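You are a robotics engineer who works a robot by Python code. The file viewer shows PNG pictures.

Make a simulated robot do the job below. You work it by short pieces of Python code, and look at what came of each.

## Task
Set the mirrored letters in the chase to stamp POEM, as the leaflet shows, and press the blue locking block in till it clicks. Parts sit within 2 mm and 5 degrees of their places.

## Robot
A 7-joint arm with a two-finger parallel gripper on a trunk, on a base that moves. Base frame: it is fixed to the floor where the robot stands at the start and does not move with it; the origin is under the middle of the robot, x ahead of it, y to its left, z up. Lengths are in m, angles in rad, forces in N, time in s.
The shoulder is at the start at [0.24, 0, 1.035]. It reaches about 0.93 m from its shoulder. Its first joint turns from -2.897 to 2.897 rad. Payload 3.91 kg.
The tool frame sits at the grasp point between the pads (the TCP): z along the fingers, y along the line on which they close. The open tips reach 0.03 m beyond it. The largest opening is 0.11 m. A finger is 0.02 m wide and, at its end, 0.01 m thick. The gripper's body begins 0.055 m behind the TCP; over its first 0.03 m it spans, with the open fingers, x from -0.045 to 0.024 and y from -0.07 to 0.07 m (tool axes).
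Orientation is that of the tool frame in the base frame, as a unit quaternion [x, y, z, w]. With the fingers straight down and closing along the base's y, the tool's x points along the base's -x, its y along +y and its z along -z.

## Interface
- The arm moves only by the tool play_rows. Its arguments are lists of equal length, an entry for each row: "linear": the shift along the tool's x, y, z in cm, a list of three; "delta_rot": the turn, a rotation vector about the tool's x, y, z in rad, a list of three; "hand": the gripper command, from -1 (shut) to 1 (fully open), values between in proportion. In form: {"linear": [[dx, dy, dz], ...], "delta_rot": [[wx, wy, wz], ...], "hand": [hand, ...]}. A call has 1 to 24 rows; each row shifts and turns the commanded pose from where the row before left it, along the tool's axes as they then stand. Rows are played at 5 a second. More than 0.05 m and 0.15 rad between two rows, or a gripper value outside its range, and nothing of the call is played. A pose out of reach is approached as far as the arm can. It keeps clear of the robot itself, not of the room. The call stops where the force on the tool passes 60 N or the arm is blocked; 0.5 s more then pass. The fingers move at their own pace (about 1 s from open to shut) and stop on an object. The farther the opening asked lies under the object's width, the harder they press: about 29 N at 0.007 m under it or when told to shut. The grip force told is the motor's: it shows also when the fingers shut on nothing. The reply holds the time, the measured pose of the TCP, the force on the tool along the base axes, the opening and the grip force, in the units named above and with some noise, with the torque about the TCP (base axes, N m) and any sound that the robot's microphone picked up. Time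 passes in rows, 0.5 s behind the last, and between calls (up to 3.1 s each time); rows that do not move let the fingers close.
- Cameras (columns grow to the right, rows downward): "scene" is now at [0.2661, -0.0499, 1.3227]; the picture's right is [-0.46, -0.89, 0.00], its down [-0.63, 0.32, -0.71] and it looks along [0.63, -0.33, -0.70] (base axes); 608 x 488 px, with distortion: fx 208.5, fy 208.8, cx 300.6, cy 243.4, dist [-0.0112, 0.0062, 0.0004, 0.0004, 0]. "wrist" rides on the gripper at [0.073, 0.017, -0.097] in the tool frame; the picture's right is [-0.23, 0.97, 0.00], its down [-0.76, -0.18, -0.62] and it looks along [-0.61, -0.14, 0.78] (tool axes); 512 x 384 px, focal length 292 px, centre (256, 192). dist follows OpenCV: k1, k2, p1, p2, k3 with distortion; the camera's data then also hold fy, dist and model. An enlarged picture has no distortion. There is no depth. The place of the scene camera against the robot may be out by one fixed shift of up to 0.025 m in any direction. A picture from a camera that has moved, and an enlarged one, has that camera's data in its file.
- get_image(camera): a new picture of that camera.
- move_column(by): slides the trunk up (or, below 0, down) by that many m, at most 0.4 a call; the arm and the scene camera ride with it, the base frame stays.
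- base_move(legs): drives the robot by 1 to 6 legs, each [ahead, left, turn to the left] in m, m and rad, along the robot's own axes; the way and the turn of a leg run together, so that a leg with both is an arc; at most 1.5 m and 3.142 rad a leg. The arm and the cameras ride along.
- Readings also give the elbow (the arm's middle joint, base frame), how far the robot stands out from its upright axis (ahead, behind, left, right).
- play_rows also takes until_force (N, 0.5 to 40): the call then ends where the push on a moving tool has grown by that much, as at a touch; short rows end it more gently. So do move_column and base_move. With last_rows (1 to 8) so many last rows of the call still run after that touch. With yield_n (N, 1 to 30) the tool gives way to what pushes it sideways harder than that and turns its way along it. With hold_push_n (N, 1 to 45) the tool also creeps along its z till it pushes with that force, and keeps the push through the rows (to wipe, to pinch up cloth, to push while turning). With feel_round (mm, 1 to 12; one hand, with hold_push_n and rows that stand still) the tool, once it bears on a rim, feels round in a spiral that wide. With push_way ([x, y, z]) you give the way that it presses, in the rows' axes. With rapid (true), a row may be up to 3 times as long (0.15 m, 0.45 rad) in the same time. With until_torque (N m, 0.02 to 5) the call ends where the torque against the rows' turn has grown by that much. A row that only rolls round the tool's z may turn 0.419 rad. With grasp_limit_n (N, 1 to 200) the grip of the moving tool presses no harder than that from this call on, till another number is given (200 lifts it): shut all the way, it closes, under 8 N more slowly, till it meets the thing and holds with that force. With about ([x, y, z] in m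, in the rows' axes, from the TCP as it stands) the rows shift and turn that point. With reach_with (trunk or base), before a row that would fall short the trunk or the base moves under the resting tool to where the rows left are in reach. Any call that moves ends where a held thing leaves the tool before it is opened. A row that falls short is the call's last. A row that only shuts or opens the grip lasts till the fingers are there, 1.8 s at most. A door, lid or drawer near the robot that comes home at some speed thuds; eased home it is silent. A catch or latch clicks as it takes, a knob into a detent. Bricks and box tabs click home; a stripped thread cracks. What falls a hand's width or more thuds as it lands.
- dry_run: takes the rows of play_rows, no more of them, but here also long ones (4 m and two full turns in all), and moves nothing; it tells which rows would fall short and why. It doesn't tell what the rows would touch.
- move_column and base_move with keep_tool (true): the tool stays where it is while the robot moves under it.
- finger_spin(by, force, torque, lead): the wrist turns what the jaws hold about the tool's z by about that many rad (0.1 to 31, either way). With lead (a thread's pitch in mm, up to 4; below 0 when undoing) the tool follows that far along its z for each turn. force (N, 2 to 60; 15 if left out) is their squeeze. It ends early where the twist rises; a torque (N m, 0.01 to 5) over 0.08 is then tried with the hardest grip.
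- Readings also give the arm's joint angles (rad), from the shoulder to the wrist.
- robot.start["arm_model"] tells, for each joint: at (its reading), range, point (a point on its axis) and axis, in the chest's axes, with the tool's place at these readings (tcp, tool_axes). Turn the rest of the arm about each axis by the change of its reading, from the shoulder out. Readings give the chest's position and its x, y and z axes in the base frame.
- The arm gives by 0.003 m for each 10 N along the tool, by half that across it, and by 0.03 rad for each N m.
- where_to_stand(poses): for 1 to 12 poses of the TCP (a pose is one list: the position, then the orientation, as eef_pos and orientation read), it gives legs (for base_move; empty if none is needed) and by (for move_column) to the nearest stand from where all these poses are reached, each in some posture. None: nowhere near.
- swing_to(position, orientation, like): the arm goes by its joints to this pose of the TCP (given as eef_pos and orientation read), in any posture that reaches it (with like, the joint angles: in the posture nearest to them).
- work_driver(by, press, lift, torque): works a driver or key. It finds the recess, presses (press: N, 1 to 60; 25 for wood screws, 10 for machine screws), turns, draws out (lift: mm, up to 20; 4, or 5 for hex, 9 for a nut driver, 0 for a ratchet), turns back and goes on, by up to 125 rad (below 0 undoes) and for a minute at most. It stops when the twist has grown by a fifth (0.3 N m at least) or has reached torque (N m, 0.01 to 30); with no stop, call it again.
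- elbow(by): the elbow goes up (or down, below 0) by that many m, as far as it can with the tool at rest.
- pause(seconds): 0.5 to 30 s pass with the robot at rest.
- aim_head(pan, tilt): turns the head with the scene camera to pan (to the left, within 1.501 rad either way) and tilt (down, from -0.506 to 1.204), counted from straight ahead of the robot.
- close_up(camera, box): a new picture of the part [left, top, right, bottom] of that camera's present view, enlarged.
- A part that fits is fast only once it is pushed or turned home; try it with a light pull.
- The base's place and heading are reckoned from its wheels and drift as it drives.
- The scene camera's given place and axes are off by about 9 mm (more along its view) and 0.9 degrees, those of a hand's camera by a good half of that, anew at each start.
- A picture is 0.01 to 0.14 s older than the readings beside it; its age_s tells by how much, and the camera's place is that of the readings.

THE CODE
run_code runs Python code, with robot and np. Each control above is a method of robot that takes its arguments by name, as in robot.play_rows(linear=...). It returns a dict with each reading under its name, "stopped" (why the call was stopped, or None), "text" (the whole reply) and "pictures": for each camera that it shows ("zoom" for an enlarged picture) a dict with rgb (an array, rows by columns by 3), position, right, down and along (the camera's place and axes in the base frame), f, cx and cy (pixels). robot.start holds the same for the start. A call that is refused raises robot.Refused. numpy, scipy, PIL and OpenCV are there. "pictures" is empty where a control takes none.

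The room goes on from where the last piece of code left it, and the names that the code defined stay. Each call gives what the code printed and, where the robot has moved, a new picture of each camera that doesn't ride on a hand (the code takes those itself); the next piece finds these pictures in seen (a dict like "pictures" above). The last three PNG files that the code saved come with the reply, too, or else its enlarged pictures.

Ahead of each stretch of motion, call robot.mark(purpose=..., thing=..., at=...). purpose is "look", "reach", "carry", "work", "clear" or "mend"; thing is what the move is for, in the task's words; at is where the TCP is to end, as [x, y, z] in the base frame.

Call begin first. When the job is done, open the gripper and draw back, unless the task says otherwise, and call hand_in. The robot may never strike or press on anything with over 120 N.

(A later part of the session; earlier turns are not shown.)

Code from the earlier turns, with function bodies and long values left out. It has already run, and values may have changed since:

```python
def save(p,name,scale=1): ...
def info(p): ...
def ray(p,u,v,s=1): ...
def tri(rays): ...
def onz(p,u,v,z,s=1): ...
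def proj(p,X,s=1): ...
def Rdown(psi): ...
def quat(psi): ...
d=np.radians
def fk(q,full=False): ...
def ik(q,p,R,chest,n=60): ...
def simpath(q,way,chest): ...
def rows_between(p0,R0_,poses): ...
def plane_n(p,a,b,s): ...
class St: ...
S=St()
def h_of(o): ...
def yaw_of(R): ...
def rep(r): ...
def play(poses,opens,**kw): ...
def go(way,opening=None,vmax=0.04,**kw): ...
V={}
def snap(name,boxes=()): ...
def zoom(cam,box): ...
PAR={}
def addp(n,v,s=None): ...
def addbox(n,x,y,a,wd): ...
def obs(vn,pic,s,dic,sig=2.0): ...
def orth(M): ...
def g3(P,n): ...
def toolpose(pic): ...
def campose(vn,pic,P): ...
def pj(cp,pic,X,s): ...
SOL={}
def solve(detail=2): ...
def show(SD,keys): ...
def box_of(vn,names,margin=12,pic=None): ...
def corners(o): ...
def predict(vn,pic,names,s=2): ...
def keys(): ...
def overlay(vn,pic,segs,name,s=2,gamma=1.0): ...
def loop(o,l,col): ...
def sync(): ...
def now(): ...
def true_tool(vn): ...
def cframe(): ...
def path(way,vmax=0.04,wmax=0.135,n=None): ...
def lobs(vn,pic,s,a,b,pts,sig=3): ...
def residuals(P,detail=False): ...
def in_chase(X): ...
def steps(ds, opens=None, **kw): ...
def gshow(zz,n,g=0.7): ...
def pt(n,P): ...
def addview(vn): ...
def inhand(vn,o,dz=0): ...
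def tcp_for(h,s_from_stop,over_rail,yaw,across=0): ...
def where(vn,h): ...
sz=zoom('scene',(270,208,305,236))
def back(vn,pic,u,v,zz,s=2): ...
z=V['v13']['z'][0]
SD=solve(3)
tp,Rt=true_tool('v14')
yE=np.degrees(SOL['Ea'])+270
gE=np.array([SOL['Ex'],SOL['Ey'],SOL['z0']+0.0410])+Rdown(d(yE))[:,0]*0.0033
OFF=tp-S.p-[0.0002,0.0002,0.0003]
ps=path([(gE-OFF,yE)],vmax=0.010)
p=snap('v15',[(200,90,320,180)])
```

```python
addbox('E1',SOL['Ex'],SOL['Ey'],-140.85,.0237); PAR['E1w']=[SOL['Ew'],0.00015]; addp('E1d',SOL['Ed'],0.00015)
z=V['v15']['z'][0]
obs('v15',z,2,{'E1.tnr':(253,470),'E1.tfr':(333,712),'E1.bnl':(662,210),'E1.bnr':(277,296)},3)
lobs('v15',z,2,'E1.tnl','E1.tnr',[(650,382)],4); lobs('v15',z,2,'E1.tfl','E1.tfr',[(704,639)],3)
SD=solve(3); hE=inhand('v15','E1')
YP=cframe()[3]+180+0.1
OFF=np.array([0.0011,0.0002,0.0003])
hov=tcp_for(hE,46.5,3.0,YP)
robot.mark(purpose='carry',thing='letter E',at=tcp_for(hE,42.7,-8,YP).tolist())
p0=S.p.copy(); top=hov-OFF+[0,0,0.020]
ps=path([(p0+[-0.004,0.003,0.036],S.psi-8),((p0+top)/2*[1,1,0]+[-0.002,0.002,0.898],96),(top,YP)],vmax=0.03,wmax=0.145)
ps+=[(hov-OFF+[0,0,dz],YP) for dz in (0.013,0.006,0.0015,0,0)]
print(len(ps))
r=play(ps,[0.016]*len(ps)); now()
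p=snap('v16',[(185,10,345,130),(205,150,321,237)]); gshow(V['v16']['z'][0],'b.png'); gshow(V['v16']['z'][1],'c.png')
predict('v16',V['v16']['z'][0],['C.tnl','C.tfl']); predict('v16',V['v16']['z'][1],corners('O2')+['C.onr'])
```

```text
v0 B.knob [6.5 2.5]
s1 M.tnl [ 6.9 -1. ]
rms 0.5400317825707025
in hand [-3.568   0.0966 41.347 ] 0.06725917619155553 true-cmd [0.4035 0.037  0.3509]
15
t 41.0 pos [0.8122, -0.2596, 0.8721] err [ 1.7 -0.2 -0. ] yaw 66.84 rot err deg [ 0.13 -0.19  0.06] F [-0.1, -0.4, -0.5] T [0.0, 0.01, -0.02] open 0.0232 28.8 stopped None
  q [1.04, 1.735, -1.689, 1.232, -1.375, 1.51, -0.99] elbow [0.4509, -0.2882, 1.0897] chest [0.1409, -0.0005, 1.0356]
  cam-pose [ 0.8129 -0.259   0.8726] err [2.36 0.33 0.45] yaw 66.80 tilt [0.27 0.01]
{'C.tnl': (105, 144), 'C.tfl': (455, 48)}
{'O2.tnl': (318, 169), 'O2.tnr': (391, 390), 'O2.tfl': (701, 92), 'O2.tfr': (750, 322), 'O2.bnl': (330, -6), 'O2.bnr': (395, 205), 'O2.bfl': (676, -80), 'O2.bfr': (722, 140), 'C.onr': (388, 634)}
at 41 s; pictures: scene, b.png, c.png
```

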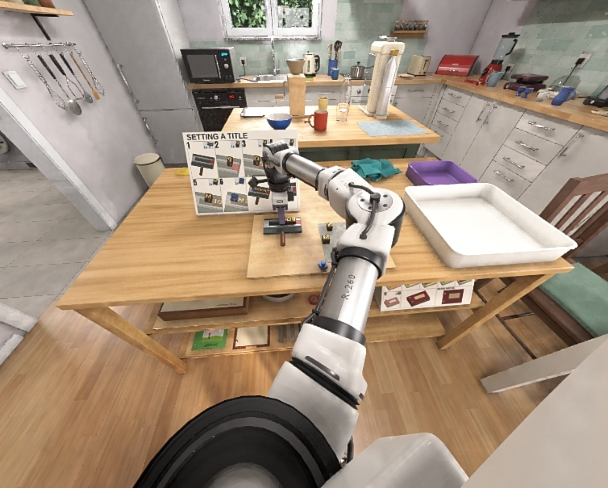

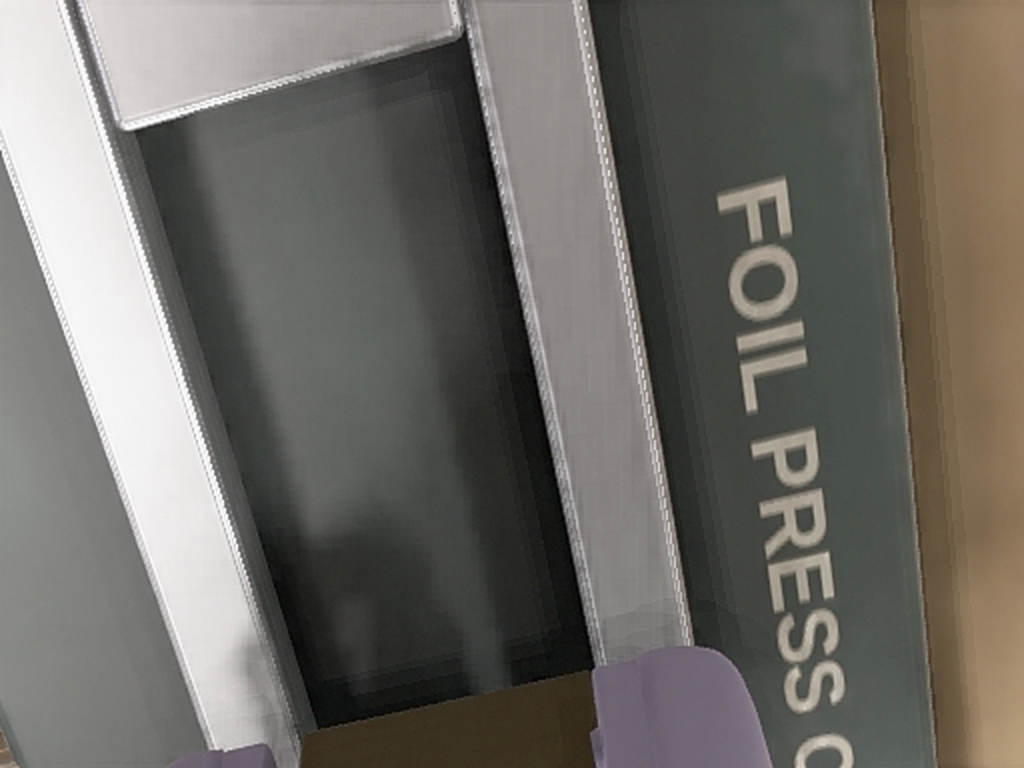

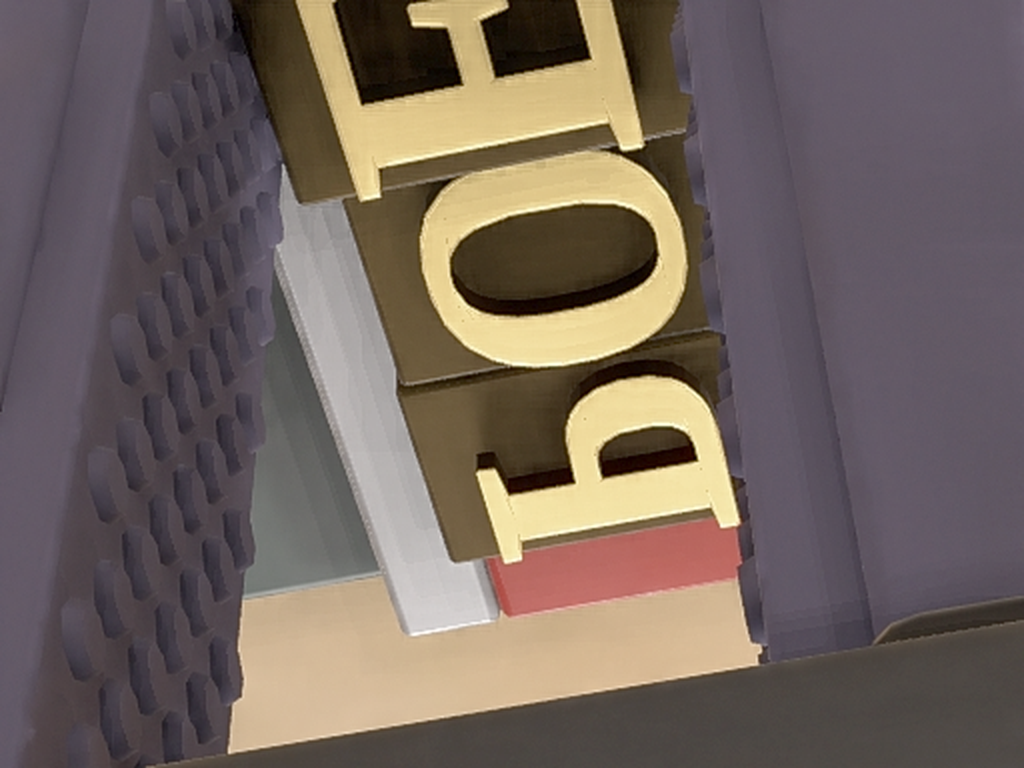

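```python
z=V['v16']['z']
lobs('v16',z[0],2,'C.tfl','C.tfr',[(467,42),(594,664)])
lobs('v16',z[0],2,'C.ofl','C.ofr',[(586,0),(694,645)])
lobs('v16',z[0],2,'C.onl','C.onr',[(0,161),(209,750)])
lobs('v16',z[0],2,'C.bnl','C.bnr',[(135,135),(317,728)],4)
lobs('v16',z[0],2,'C.tnl','C.tfl',[(135,131),(455,42)],3)
addbox('Pc2',0.795,-0.297,-113.3,0.0155); PAR['Pc2w']=[0.01554,0.0001]; addp('Pc2z',-0.0008,0.0002)
obs('v16',z[1],2,{'C.onr':(406,638),'O2.tnr':(402,386),'Pc2.tnr':(452,563),'Pc2.tnl':(399,394)},3)
lobs('v16',z[1],2,'C.onr','C.ofr',[(515,616),(735,578)])
lobs('v16',z[1],2,'O2.tnr','O2.tfr',[(705,327)])
lobs('v16',z[1],2,'Pc2.tnr','Pc2.tfr',[(530,549),(715,516)])
obs('v13',V['v13']['z'][0],2,{'Pc2.tnl':(333,622),'Pc2.tfl':(661,548),'Pc2.tfr':(696,730)},3)
SD=solve(3); show(SD,[k for k in keys() if k[0] in 'Cz']); show(SD,[n for n in PAR if n[:3] in('v16',)])
hE=inhand('v15','E1'); where('v16',hE); print('P',in_chase([SOL['Pc2x'],SOL['Pc2y'],0]),'O',in_chase([SOL['O2x'],SOL['O2y'],0]))
```

```text
v0 B.knob [6.6 2.5]
s1 M.tnl [ 6.9 -1. ]
rms 0.5377163362479412
z0 807.87±0.67; zm 0.98±0.19; Cx 811.52±0.21; Cy -259.84±0.22; Ca -113.31±0.10; Cw 98.92±0.26; Cd 24.50±0.09; Cz 20.31±0.25; Cf 12.56±0.33; Crw 8.00±0.05; Cel 17.60±0.26; Cer 17.28±0.14
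v16r0 0.01±0.10; v16t0 -0.97±0.27; v16r1 0.00±0.10; v16t1 0.06±0.30; v16r2 -0.09±0.08; v16t2 -0.58±0.34
in hand [-3.5312  0.0845 41.286 ] 0.05300166322876976 true-cmd [ 32.0204 -87.3839 -22.9868]
foot: from stop, across, over rail [46.97  0.28  2.52] yaw rel 0.03 true-cmd [ 1.3896  0.3909 -0.1343]
P [   8.16   -0.16 -828.19] O [  25.25    0.28 -828.19]
at 41 s; pictures: none, as the robot has not moved
```

```python
r=steps([(0.6,-0.15,-1.0),(0.4,0,-1.0),(0,0,-1),(0,0,-1.2),(0.3,0,-1.8),(0.6,0,-1.8),(0.8,0,-1.2),(0.7,0,-0.5),(0.4,0,-0.2),(0,0,0),(0,0,0)],until_force=3); now()
p=snap('v17',[(185,10,345,130),(205,150,321,237)]); gshow(V['v17']['z'][0],'a.png'); gshow(V['v17']['z'][1],'b.png')
sz=zoom('scene',(266,208,301,236)); gshow(sz,'c.png')
```

```text
t 43.4 pos [0.8103, -0.2623, 0.8625] err [1.4 0.5 0.1] yaw 66.84 rot err deg [ 0.19 -0.29  0.06] F [-0.2, 1.5, 0.2] T [0.01, -0.01, -0.02] open 0.0232 28.3 stopped None
  q [1.045, 1.723, -1.696, 1.234, -1.382, 1.497, -0.995] elbow [0.4492, -0.2926, 1.0864] chest [0.1409, -0.0004, 1.0357]
  cam-pose [ 0.8103 -0.2619  0.864 ] err [1.4  0.88 1.62] yaw 66.69 tilt [0.34 0.09]
at 43 s; pictures: scene, a.png, b.png, c.png
```

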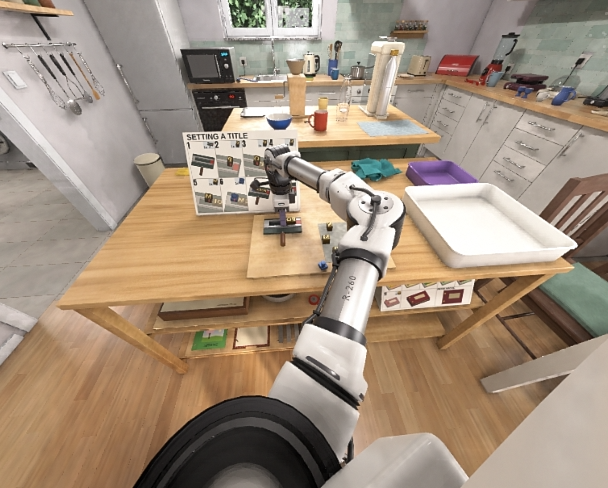

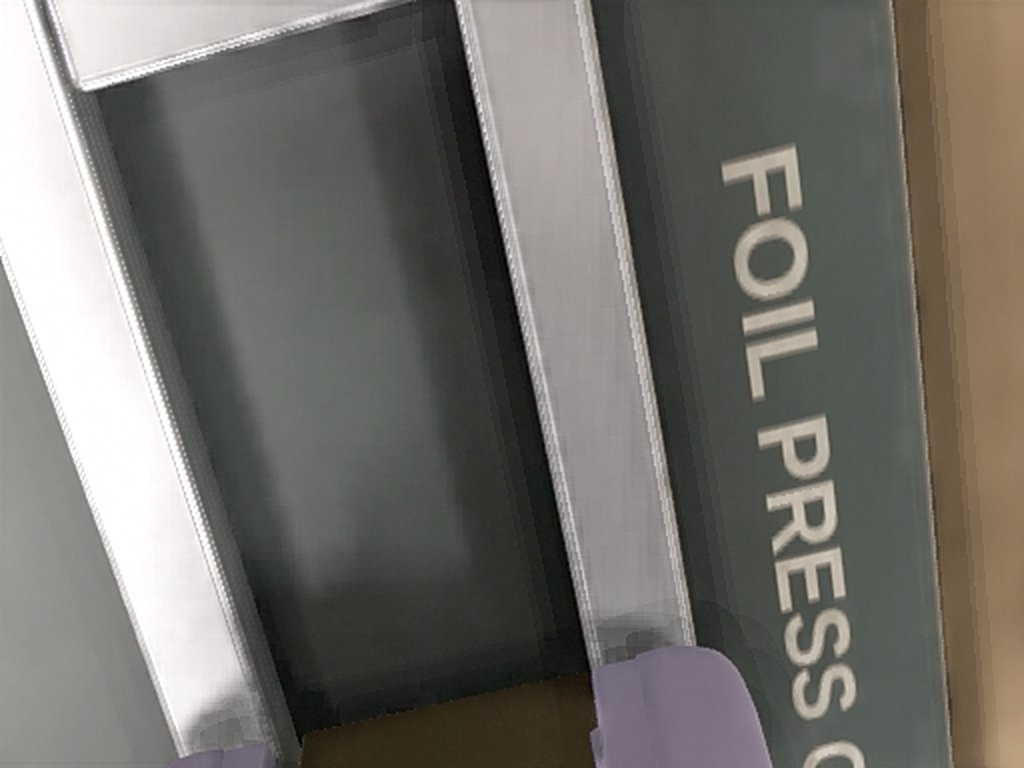

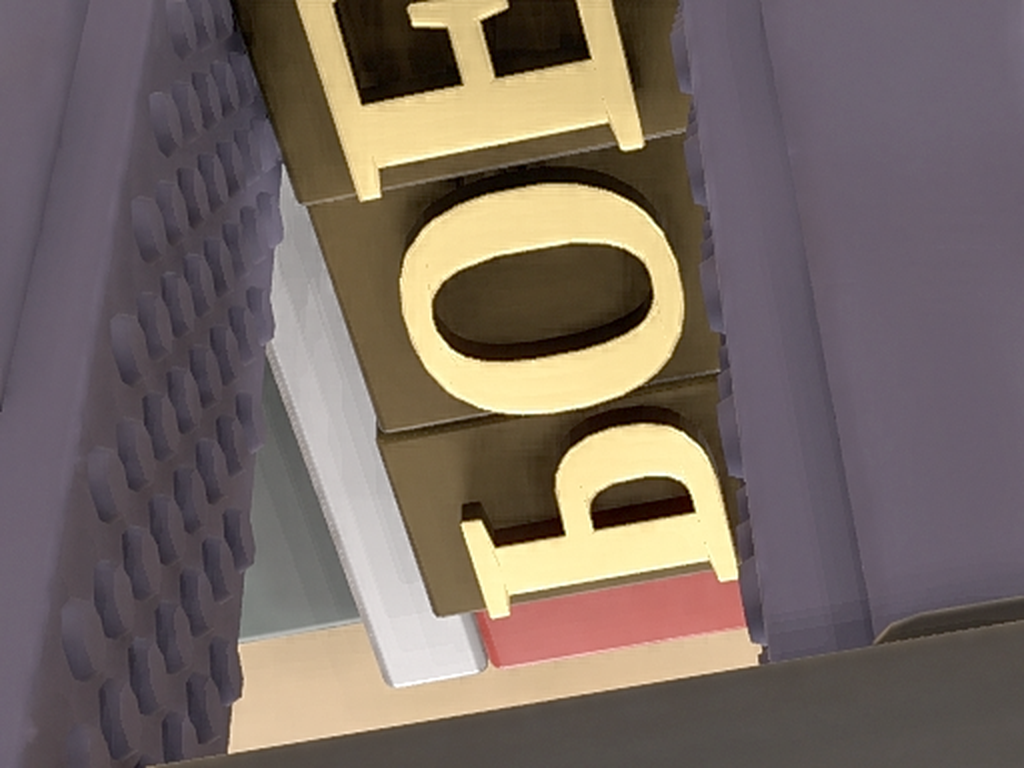

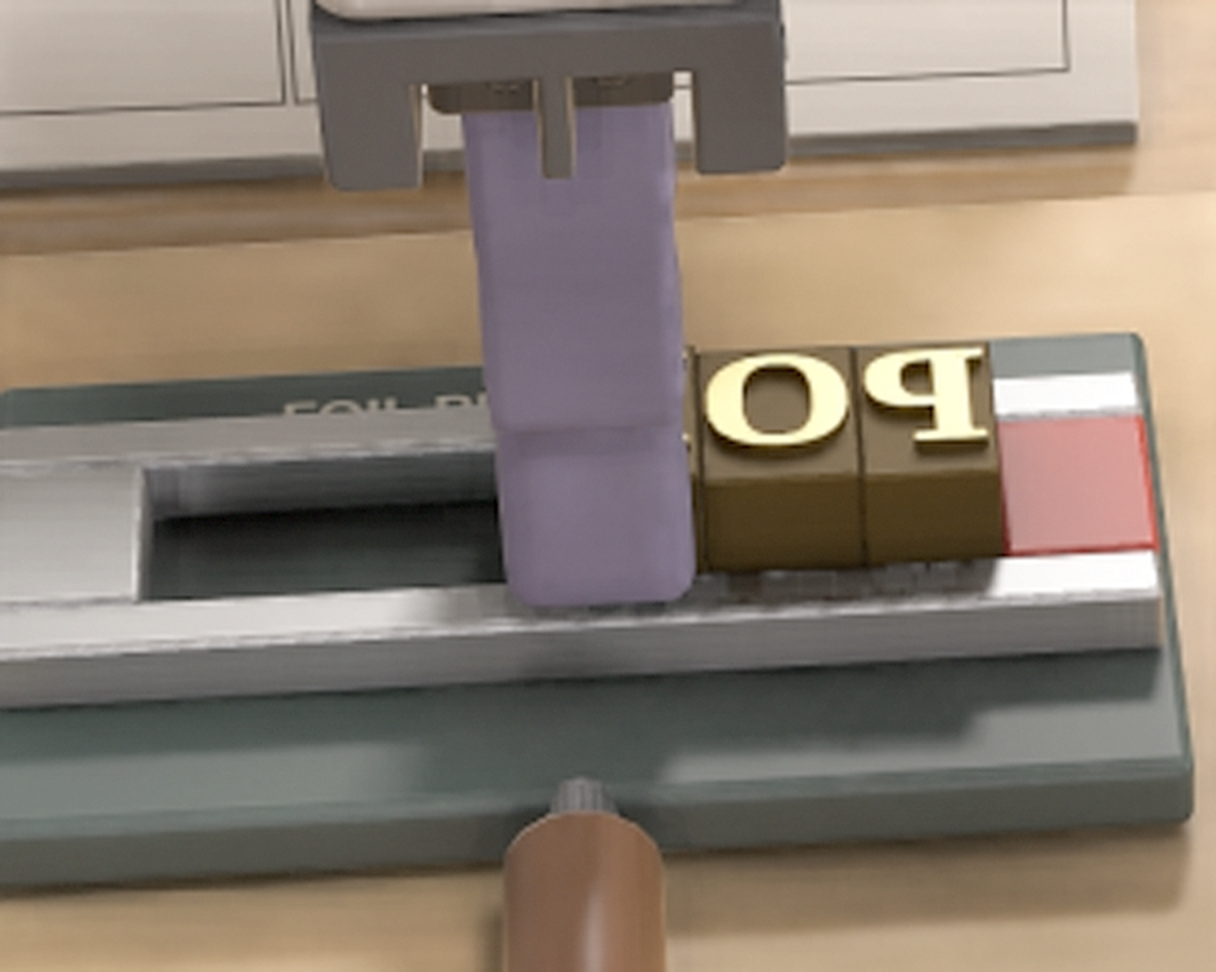

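```python
r=steps([(0,0,-0.6),(0,0,-0.5),(0,0,-0.3)],until_force=3)
robot.mark(purpose='clear',thing='letter E',at=(S.p+[0,0,0.025]).tolist())
r=steps([(0,0,0),(0,0,4),(0,0,10),(0,0,11)],opens=[0.034,0.034,0.034,0.036]); now()
p=snap('v18',[(175,20,375,170),(205,120,335,218)]); gshow(V['v18']['z'][0],'a.png')
OFF=np.array([0.0010,-0.0002,0.0005])
yM=np.degrees(SOL['Ma'])+180
gM=np.array([SOL['Mx'],SOL['My'],SOL['z0']+SOL['zm']+0.0408])+Rdown(d(yM))[:,0]*0.0007
robot.mark(purpose='reach',thing='letter M',at=gM.tolist())
ps=path([((S.p+gM)/2*[1,1,0]+[0,0,0.895],yM),(gM-OFF+[0,0,0.026],yM)],vmax=0.035); ps+=[ps[-1]]
r=play(ps,[0.040]*len(ps)); now()
p=snap('v19'); V['v19']['z']=[zoom('wrist',box_of('v19',corners('M')))]; gshow(V['v19']['z'][0],'b.png'); save(p,'c.png',2); predict('v19',V['v19']['z'][0],corners('M'))
```

```text
t 44.2 pos [0.8108, -0.2623, 0.863] err [1.9 0.5 2. ] yaw 66.90 rot err deg [ 0.22 -0.13  0.13] F [1.4, 2.8, -0.2] T [0.04, -0.05, -0.03] open 0.0232 28.2 stopped None
  q [1.045, 1.721, -1.698, 1.234, -1.384, 1.496, -0.995] elbow [0.4485, -0.2925, 1.0854] chest [0.1409, -0.0004, 1.0356]
t 46.3 pos [0.8097, -0.2656, 0.8856] err [ 0.8 -2.8 -0.4] yaw 67.00 rot err deg [-0.35 -0.09  0.22] F [0.2, 0.3, -0.3] T [-0.02, 0.0, 0.0] open 0.0359 0.1 stopped None
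  q [1.042, 1.752, -1.681, 1.222, -1.367, 1.531, -1.002] elbow [0.4487, -0.2891, 1.0937] chest [0.1408, -0.0005, 1.0357]
  cam-pose [ 0.8106 -0.2645  0.886 ] err [ 1.72 -1.7   0.01] yaw 66.77 tilt [ 0.19 -0.27]
t 48.0 pos [0.6719, -0.3559, 0.8732] err [ 2.   2.5 -2. ] yaw 67.00 rot err deg [-0.35 -0.09  0.26] F [0.4, 0.1, -0.1] T [-0.01, -0.01, 0.02] open 0.0403 0.1 stopped None
  q [1.473, 1.766, -1.66, 1.566, -1.379, 1.484, -1.093] elbow [0.309, -0.3482, 1.1015] chest [0.1409, -0.0005, 1.0356]
  cam-pose [ 0.671  -0.357   0.8733] err [ 1.04  1.36 -1.86] yaw 66.79 tilt [ 0.1  -0.35]
{'M.tnl': (286, 329), 'M.tnr': (390, 665), 'M.tfl': (682, 238), 'M.tfr': (753, 589), 'M.bnl': (307, 194), 'M.bnr': (399, 510), 'M.bfl': (663, 109), 'M.bfr': (729, 438)}
at 48 s; pictures: scene, a.png, b.png, c.png
```

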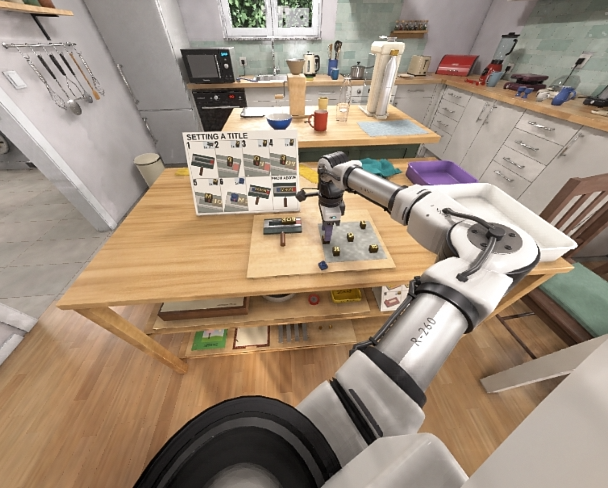

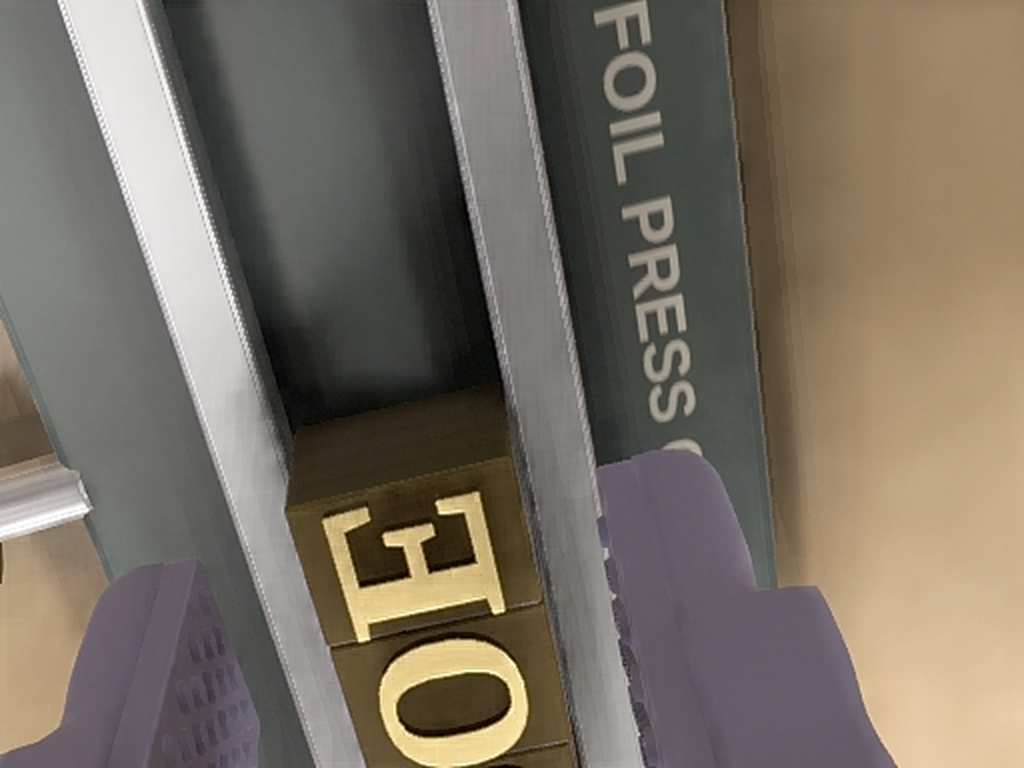

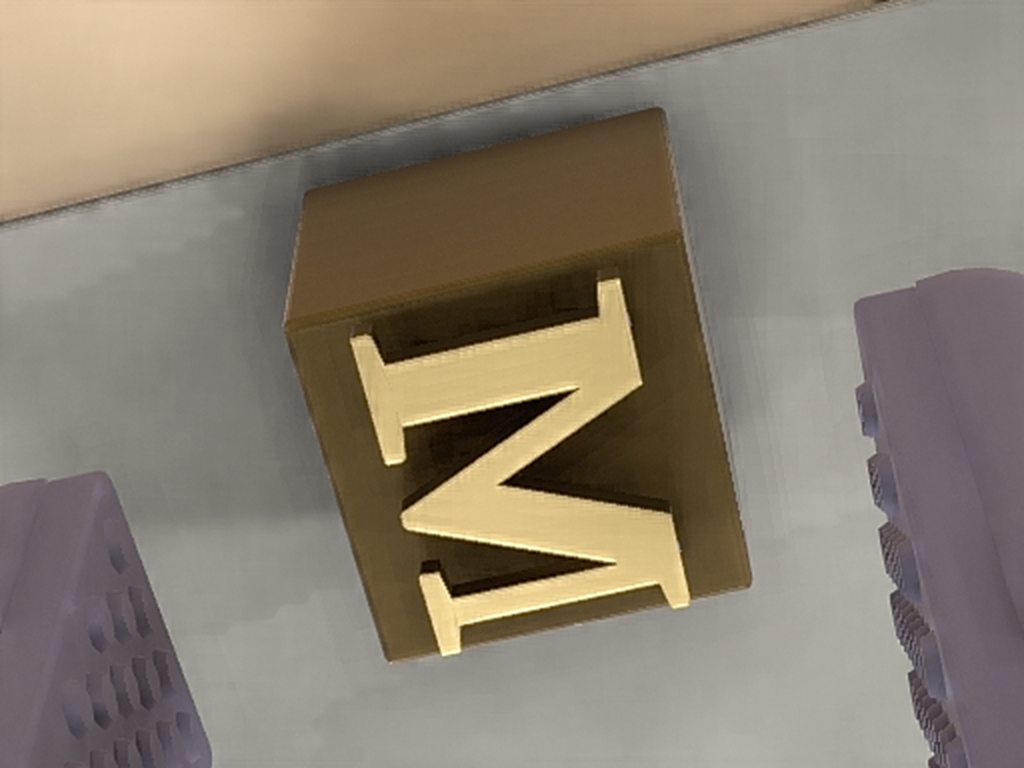

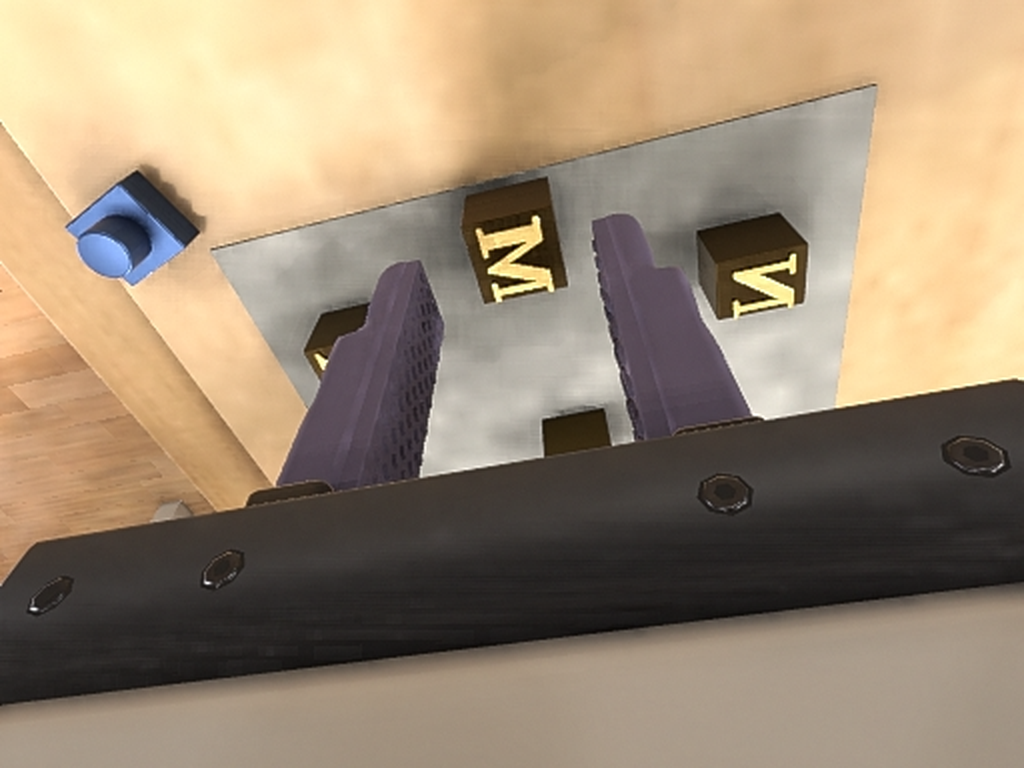

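```python
obs('v19',V['v19']['z'][0],2,{'M.tnl':(284,325),'M.tnr':(388,663),'M.tfl':(682,233),'M.tfr':(752,586),'M.bnl':(304,191),'M.bfl':(663,106)},3)
SD=solve(3); show(SD,[k for k in keys() if k[0] in 'M'])
tp,Rt=true_tool('v19'); print('true-cmd',(tp-S.p)*1000)
V['v19']['z'].append(zoom('wrist',(20,75,116,147))); gshow(V['v19']['z'][1],'a.png',0.8); predict('v19',V['v19']['z'][1],corners('B')+['B.knob','pt.matnl'])
sz19=zoom('scene',(266,208,301,236)); gshow(sz19,'b.png')
gshow(V['v18']['z'][1],'c.png')
```

```text
v0 B.knob [6.6 2.5]
s1 M.tnl [ 6.8 -0.9]
rms 0.5336748947797778
Mx 670.73±0.26; My -359.11±0.30; Ma -113.28±0.17; Mw 23.43±0.11
true-cmd [ 1.0796  1.3303 -1.8353]
{'B.tnl': (123, 417), 'B.tnr': (485, 729), 'B.tfl': (411, 180), 'B.tfr': (770, 522), 'B.bnl': (236, 338), 'B.bnr': (575, 640), 'B.bfl': (515, 108), 'B.bfr': (850, 439), 'B.knob': (340, 564), 'pt.matnl': (901, 536)}
at 48 s; pictures: a.png, b.png, c.png
```

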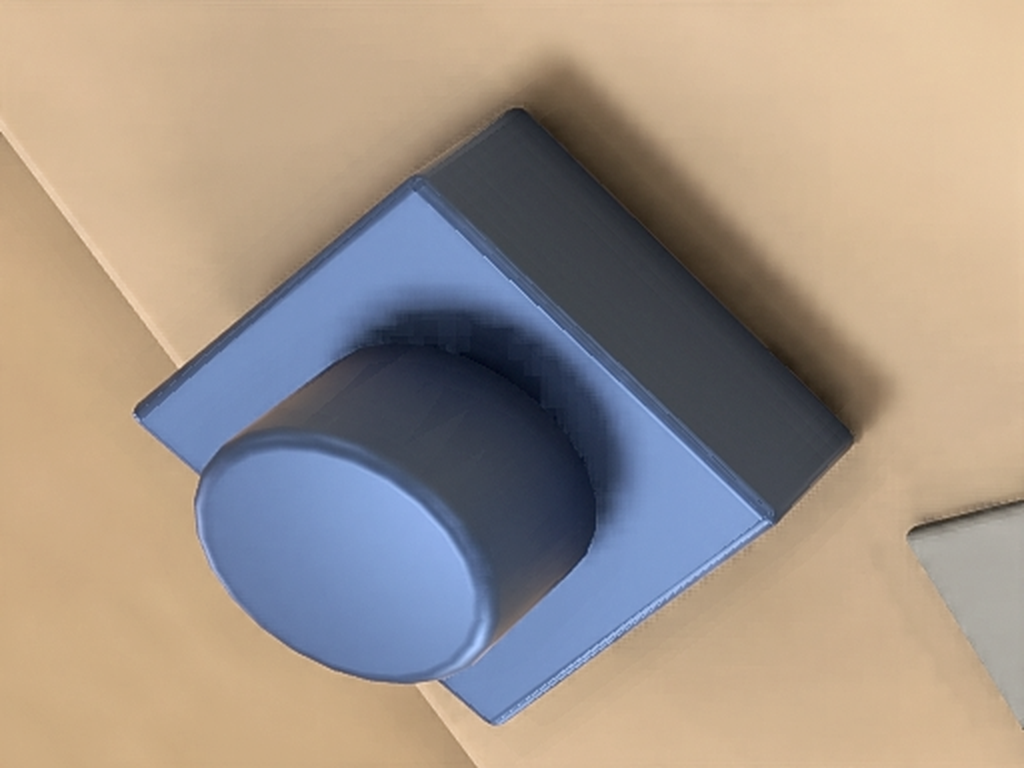

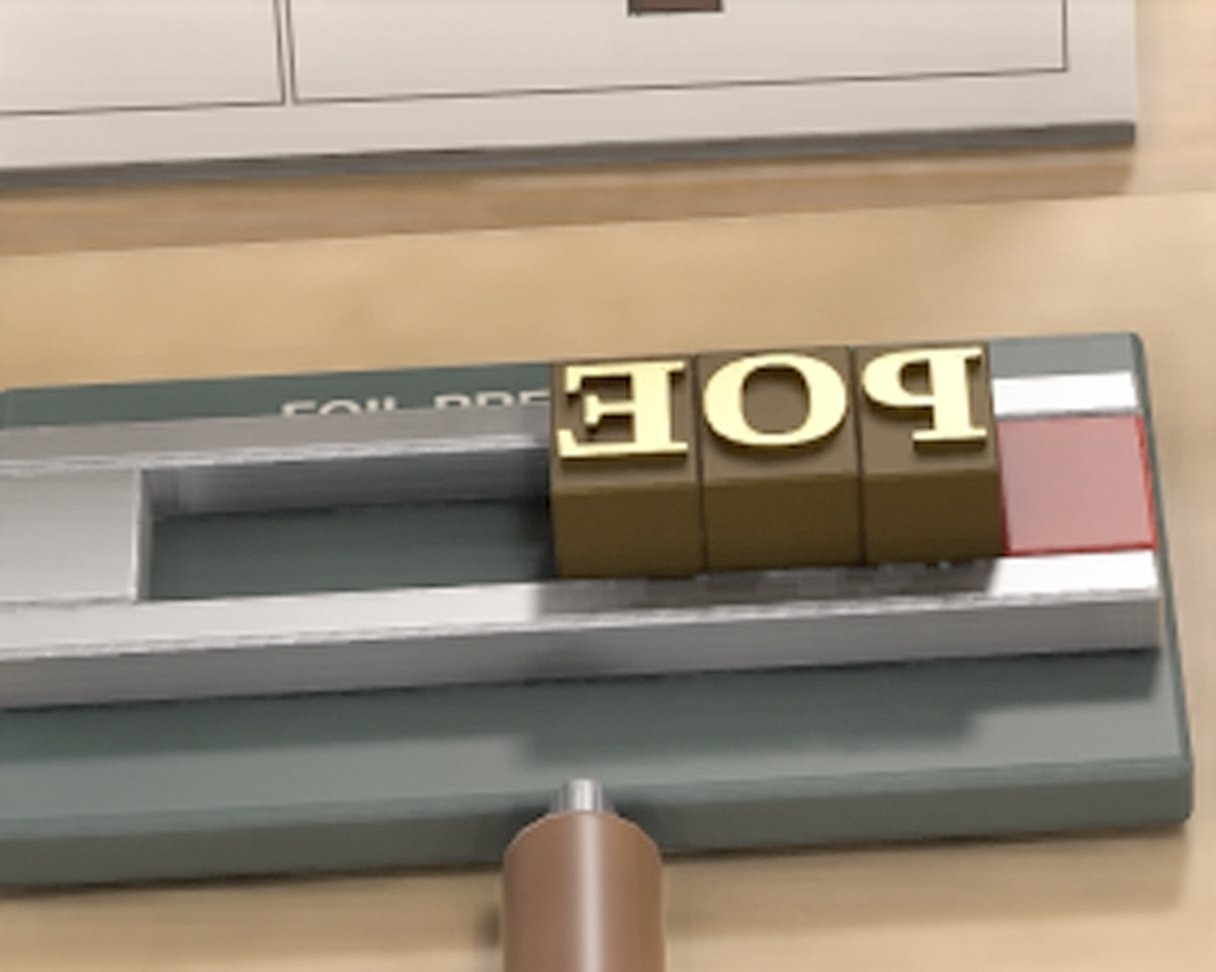

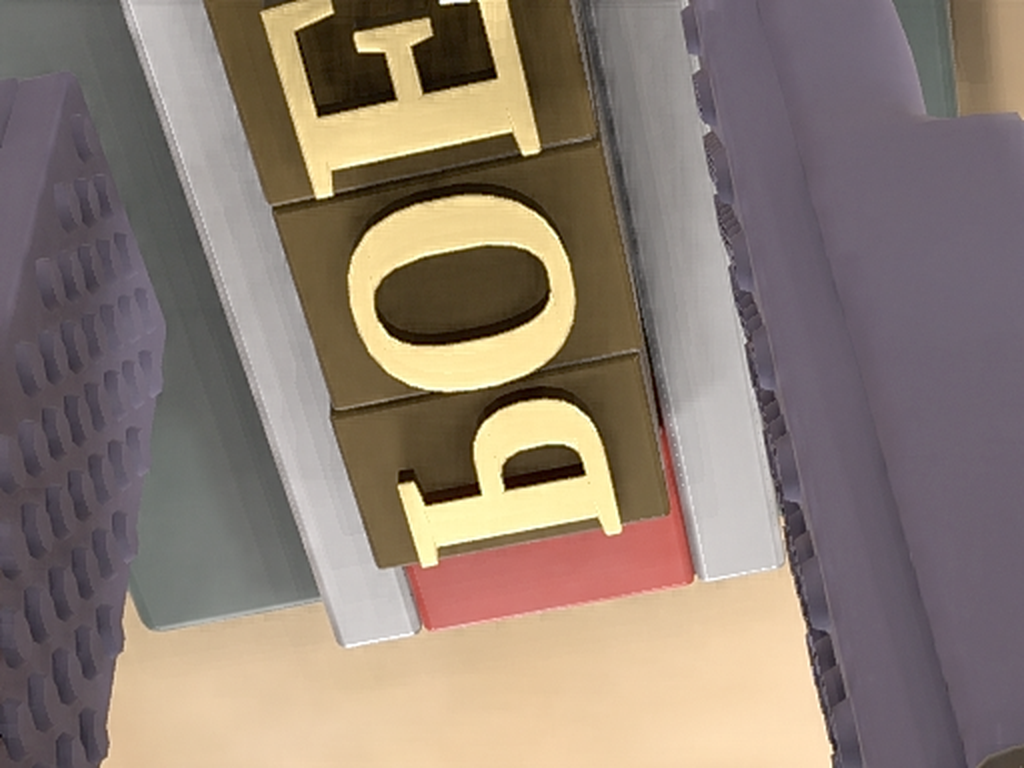

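```python
obs('v19',V['v19']['z'][1],2,{'B.tnl':(131,414),'B.tnr':(494,727),'B.tfl':(417,176),'B.tfr':(775,521),'B.bfl':(519,105),'B.bfr':(856,438),'pt.matnl':(906,533),'B.knob':(347,558)},3)
OFF=np.array([0.0011,0.0005,-0.0006])
yM=np.degrees(SOL['Ma'])+180
gM=np.array([SOL['Mx'],SOL['My'],SOL['z0']+SOL['zm']+0.0412])+Rdown(d(yM))[:,0]*0.0007
robot.mark(purpose='reach',thing='letter M',at=gM.tolist())
ps=path([(gM-OFF,yM)],vmax=0.010)
r=play(ps+[ps[-1]]*3,[0.040]*(len(ps)-1)+[0.036]+[0.016]*3); now()
p=snap('v20',[(200,90,320,180)]); gshow(V['v20']['z'][0],'a.png'); predict('v20',V['v20']['z'][0],corners('M'))
```

```text
t 50.1 pos [0.6703, -0.3576, 0.8499] err [ 0.4  1.4 -0.7] yaw 66.33 rot err deg [-0.16  0.03 -0.39] F [-0.7, -1.2, 0.3] T [0.0, 0.03, 0.0] open 0.0231 28.3 stopped None
  q [1.47, 1.737, -1.689, 1.569, -1.407, 1.452, -1.079] elbow [0.3083, -0.348, 1.0914] chest [0.1408, -0.0005, 1.0357]
  cam-pose [ 0.6704 -0.3568  0.8492] err [ 0.45  2.13 -1.44] yaw 66.23 tilt [ 0.14 -0.25]
{'M.tnl': (242, 391), 'M.tnr': (362, 743), 'M.tfl': (686, 289), 'M.tfr': (765, 661), 'M.bnl': (267, 221), 'M.bnr': (373, 553), 'M.bfl': (661, 127), 'M.bfr': (733, 474)}
at 50 s; pictures: scene, a.png
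```

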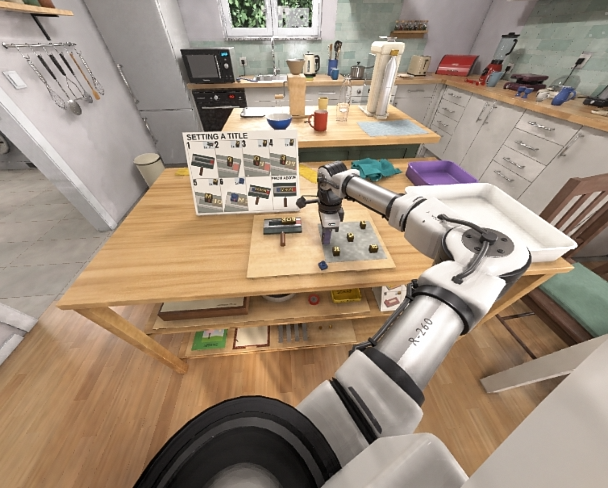

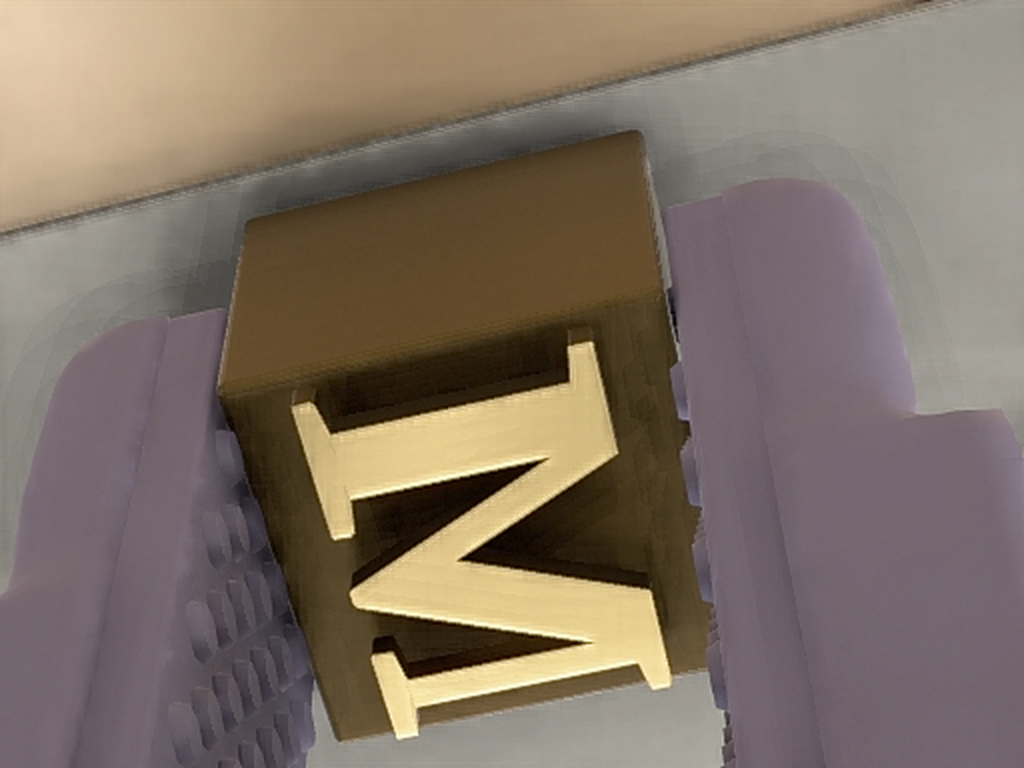

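```python
addbox('M1',SOL['Mx'],SOL['My'],-113.3,.0235); PAR['M1w']=[SOL['Mw'],0.00015]
z=V['v20']['z'][0]
obs('v20',z,2,{'M1.tnl':(217,392),'M1.tfl':(664,290),'M1.tnr':(338,743),'M1.bnl':(245,221),'M1.bfl':(641,128)},3)
SD=solve(3); hM=inhand('v20','M1',SOL['zm']); show(SD,[k for k in keys() if k[0] in 'B'])
YP=cframe()[3]+180
OFF=np.array([0.0012,-0.0002,0.0003])
hov=tcp_for(hM,67.5,3.0,YP)
robot.mark(purpose='carry',thing='letter M',at=tcp_for(hM,63.1,-8,YP).tolist())
p0=S.p.copy(); top=hov-OFF+[0,0,0.020]
ps=path([(p0+[0.004,0.005,0.034],YP),((p0+top)/2*[1,1,0]+[-0.004,0.006,0.898],YP),(top,YP)],vmax=0.03,wmax=0.145)
ps+=[(hov-OFF+[0,0,dz],YP) for dz in (0.013,0.006,0.0015,0,0)]
print(len(ps))
r=play(ps,[0.016]*len(ps)); now()
p=snap('v21',[(185,10,345,130),(205,150,321,237)]); gshow(V['v21']['z'][0],'b.png'); gshow(V['v21']['z'][1],'c.png')
predict('v21',V['v21']['z'][0],['C.tnl','C.tfl','C.onl','C.ofl']); predict('v21',V['v21']['z'][1],['O2.tnr','Pc2.tnr','C.onr'])
```

```text
v0 B.knob [6.9 2.3]
s1 M.tnl [ 6.8 -0.9]
rms 0.5291277619952361
in hand [-1.5459 -0.1429 40.3487] 0.1926306408723235 true-cmd [ 0.4243  1.7492 -1.4169]
Bx 583.18±0.31; By -293.60±0.33; Ba -95.00±0.21; Bw 21.56±0.10; Bd 23.54±0.12; BH 10.28±0.16; BK 20.91±0.23
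14
t 53.0 pos [0.82, -0.243, 0.8718] err [ 1.8 -1.3  0.6] yaw 66.33 rot err deg [-0.19 -0.13 -0.36] F [-0.8, -0.6, -1.7] T [-0.01, 0.0, 0.0] open 0.0231 28.7 stopped None
  q [1.007, 1.738, -1.696, 1.23, -1.375, 1.51, -0.951] elbow [0.4592, -0.2819, 1.09] chest [0.1409, -0.0005, 1.0356]
  cam-pose [ 0.8198 -0.2419  0.8708] err [ 1.61 -0.26 -0.35] yaw 66.25 tilt [ 0.1 -0.3]
{'C.tnl': (189, 421), 'C.tfl': (516, 335), 'C.onl': (-7, 191), 'C.ofl': (577, 25)}
{'O2.tnr': (468, 599), 'Pc2.tnr': (514, 754), 'C.onr': (460, 802)}
at 53 s; pictures: scene, b.png, c.png
```

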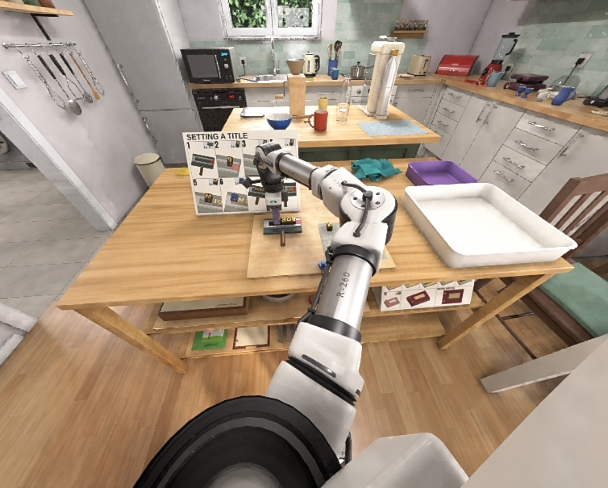

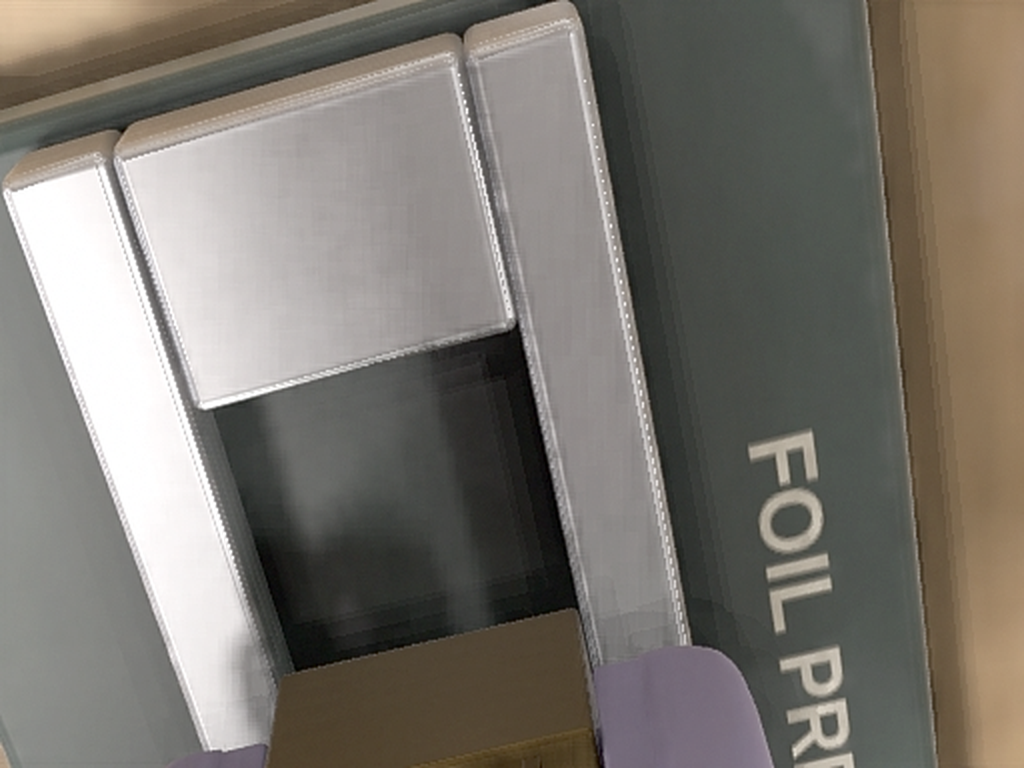

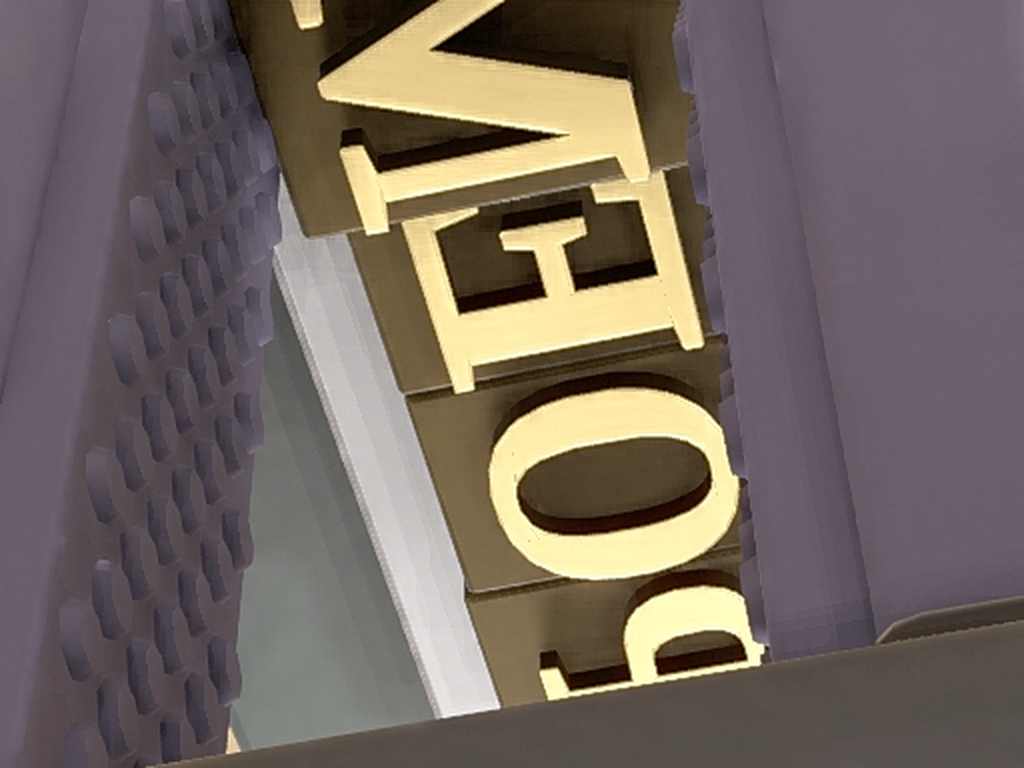

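```python
z=V['v21']['z']
lobs('v21',z[0],2,'C.tfl','C.tfr',[(519,330),(578,610)])
lobs('v21',z[0],2,'C.ofl','C.ofr',[(586,50),(692,645)])
lobs('v21',z[0],2,'C.onl','C.onr',[(10,220),(204,750)])
lobs('v21',z[0],2,'C.bnl','C.bnr',[(213,412),(295,670)],4)
lobs('v21',z[0],2,'C.tnl','C.tfl',[(210,409),(508,331)],3)
obs('v21',z[0],2,{'C.onl':(0,187),'C.ofl':(580,19)},4)
lobs('v21',z[1],2,'C.onl','C.onr',[(273,256),(440,717)])
addbox('E2',0.809,-0.266,-113.3,0.01636); PAR['E2w']=[0.01636,0.0001]; addp('E2z',-0.0008,0.0002)
obs('v21',z[1],2,{'O2.tnr':(469,593),'O2.tnl':(408,400),'E2.tnr':(403,393)},3)
z=V['v18']['z']
obs('v18',z[0],2,{'E2.tnl':(284,511),'E2.tfl':(512,456),'E2.bnl':(297,429),'E2.tnr':(329,645),'E2.tfr':(544,599)},3)
lobs('v18',z[0],2,'C.tfl','C.tfr',[(426,0),(501,385)]); lobs('v18',z[0],2,'C.ofl','C.ofr',[(517,0),(596,465)]); lobs('v18',z[0],2,'C.onl','C.onr',[(58,0),(309,767)])
obs('v18',z[1],2,{'E2.tnr':(271,205),'E2.tfr':(598,135),'O2.tnl':(273,212),'O2.tfl':(602,141),'O2.tnr':(335,410),'O2.tfr':(642,348),'Pc2.tnr':(378,569),'Pc2.tfr':(670,514),'Pc2.tfl':(638,353),'C.onr':(340,649),'C.ofr':(787,567)},3)
SD=solve(3); show(SD,[k for k in keys() if k[0] in 'Cz']); show(SD,[n for n in PAR if n[:3] in('v21',)])
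hM=inhand('v20','M1',SOL['zm']); where('v21',hM)
for o in ('Pc2','O2','E2'): print(o,in_chase([SOL[o+'x'],SOL[o+'y'],0])[:2],round(np.degrees(SOL[o+'a']),2),round(SOL[o+'z']*1000,2))
```

```text
v0 B.knob [6.9 2.3]
s1 M.tnl [ 6.8 -0.9]
rms 0.5270323698227976
z0 807.89±0.66; zm 1.01±0.18; Cx 811.57±0.19; Cy -259.90±0.20; Ca -113.31±0.10; Cw 98.93±0.24; Cd 24.46±0.08; Cz 20.34±0.24; Cf 12.60±0.31; Crw 8.00±0.05; Cel 17.54±0.17; Cer 17.29±0.14
v21r0 0.01±0.10; v21t0 -0.35±0.25; v21r1 0.02±0.10; v21t1 -0.17±0.27; v21r2 -0.05±0.08; v21t2 0.53±0.33
in hand [-1.519  -0.1541 40.3095] 0.17848274868157432 true-cmd [-147.8869 -115.5412  -21.9742]
foot: from stop, across, over rail [67.24  0.18  2.83] yaw rel -0.48 true-cmd [ 1.2529 -0.4322  0.1805]
Pc2 [ 8.16 -0.2 ] -113.29 -0.81
O2 [25.21  0.26] -113.29 -0.74
E2 [42.76  0.13] -112.99 -0.8
at 53 s; pictures: none, as the robot has not moved
```

```python
S.psi+=0.3
r=steps([(0.6,-0.1,-1.2),(0.4,0,-1.1),(0,0,-1),(0,0,-1.2),(0.3,0,-1.8),(0.5,0,-1.8),(0.7,0,-1.2),(0.5,0,-0.7),(0.2,0,-0.4),(0,0,0),(0,0,0)],until_force=3); now()
p=snap('v22',[(185,10,345,130),(205,150,321,237)]); gshow(V['v22']['z'][0],'a.png'); gshow(V['v22']['z'][1],'b.png')
sz=zoom('scene',(266,208,301,236)); gshow(sz,'c.png')
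```

```text
t 55.4 pos [0.8174, -0.2462, 0.8608] err [ 0.5 -1.6  0. ] yaw 66.90 rot err deg [-0.35 -0.09 -0.09] F [0.3, 0.2, -0.7] T [0.03, 0.01, -0.01] open 0.0231 28.5 stopped None
  q [1.012, 1.724, -1.705, 1.234, -1.386, 1.496, -0.962] elbow [0.4572, -0.2847, 1.0865] chest [0.1409, -0.0005, 1.0356]
  cam-pose [ 0.8185 -0.2444  0.8605] err [ 1.65  0.14 -0.31] yaw 66.85 tilt [ 0.14 -0.26]
at 55 s; pictures: scene, a.png, b.png, c.png
```

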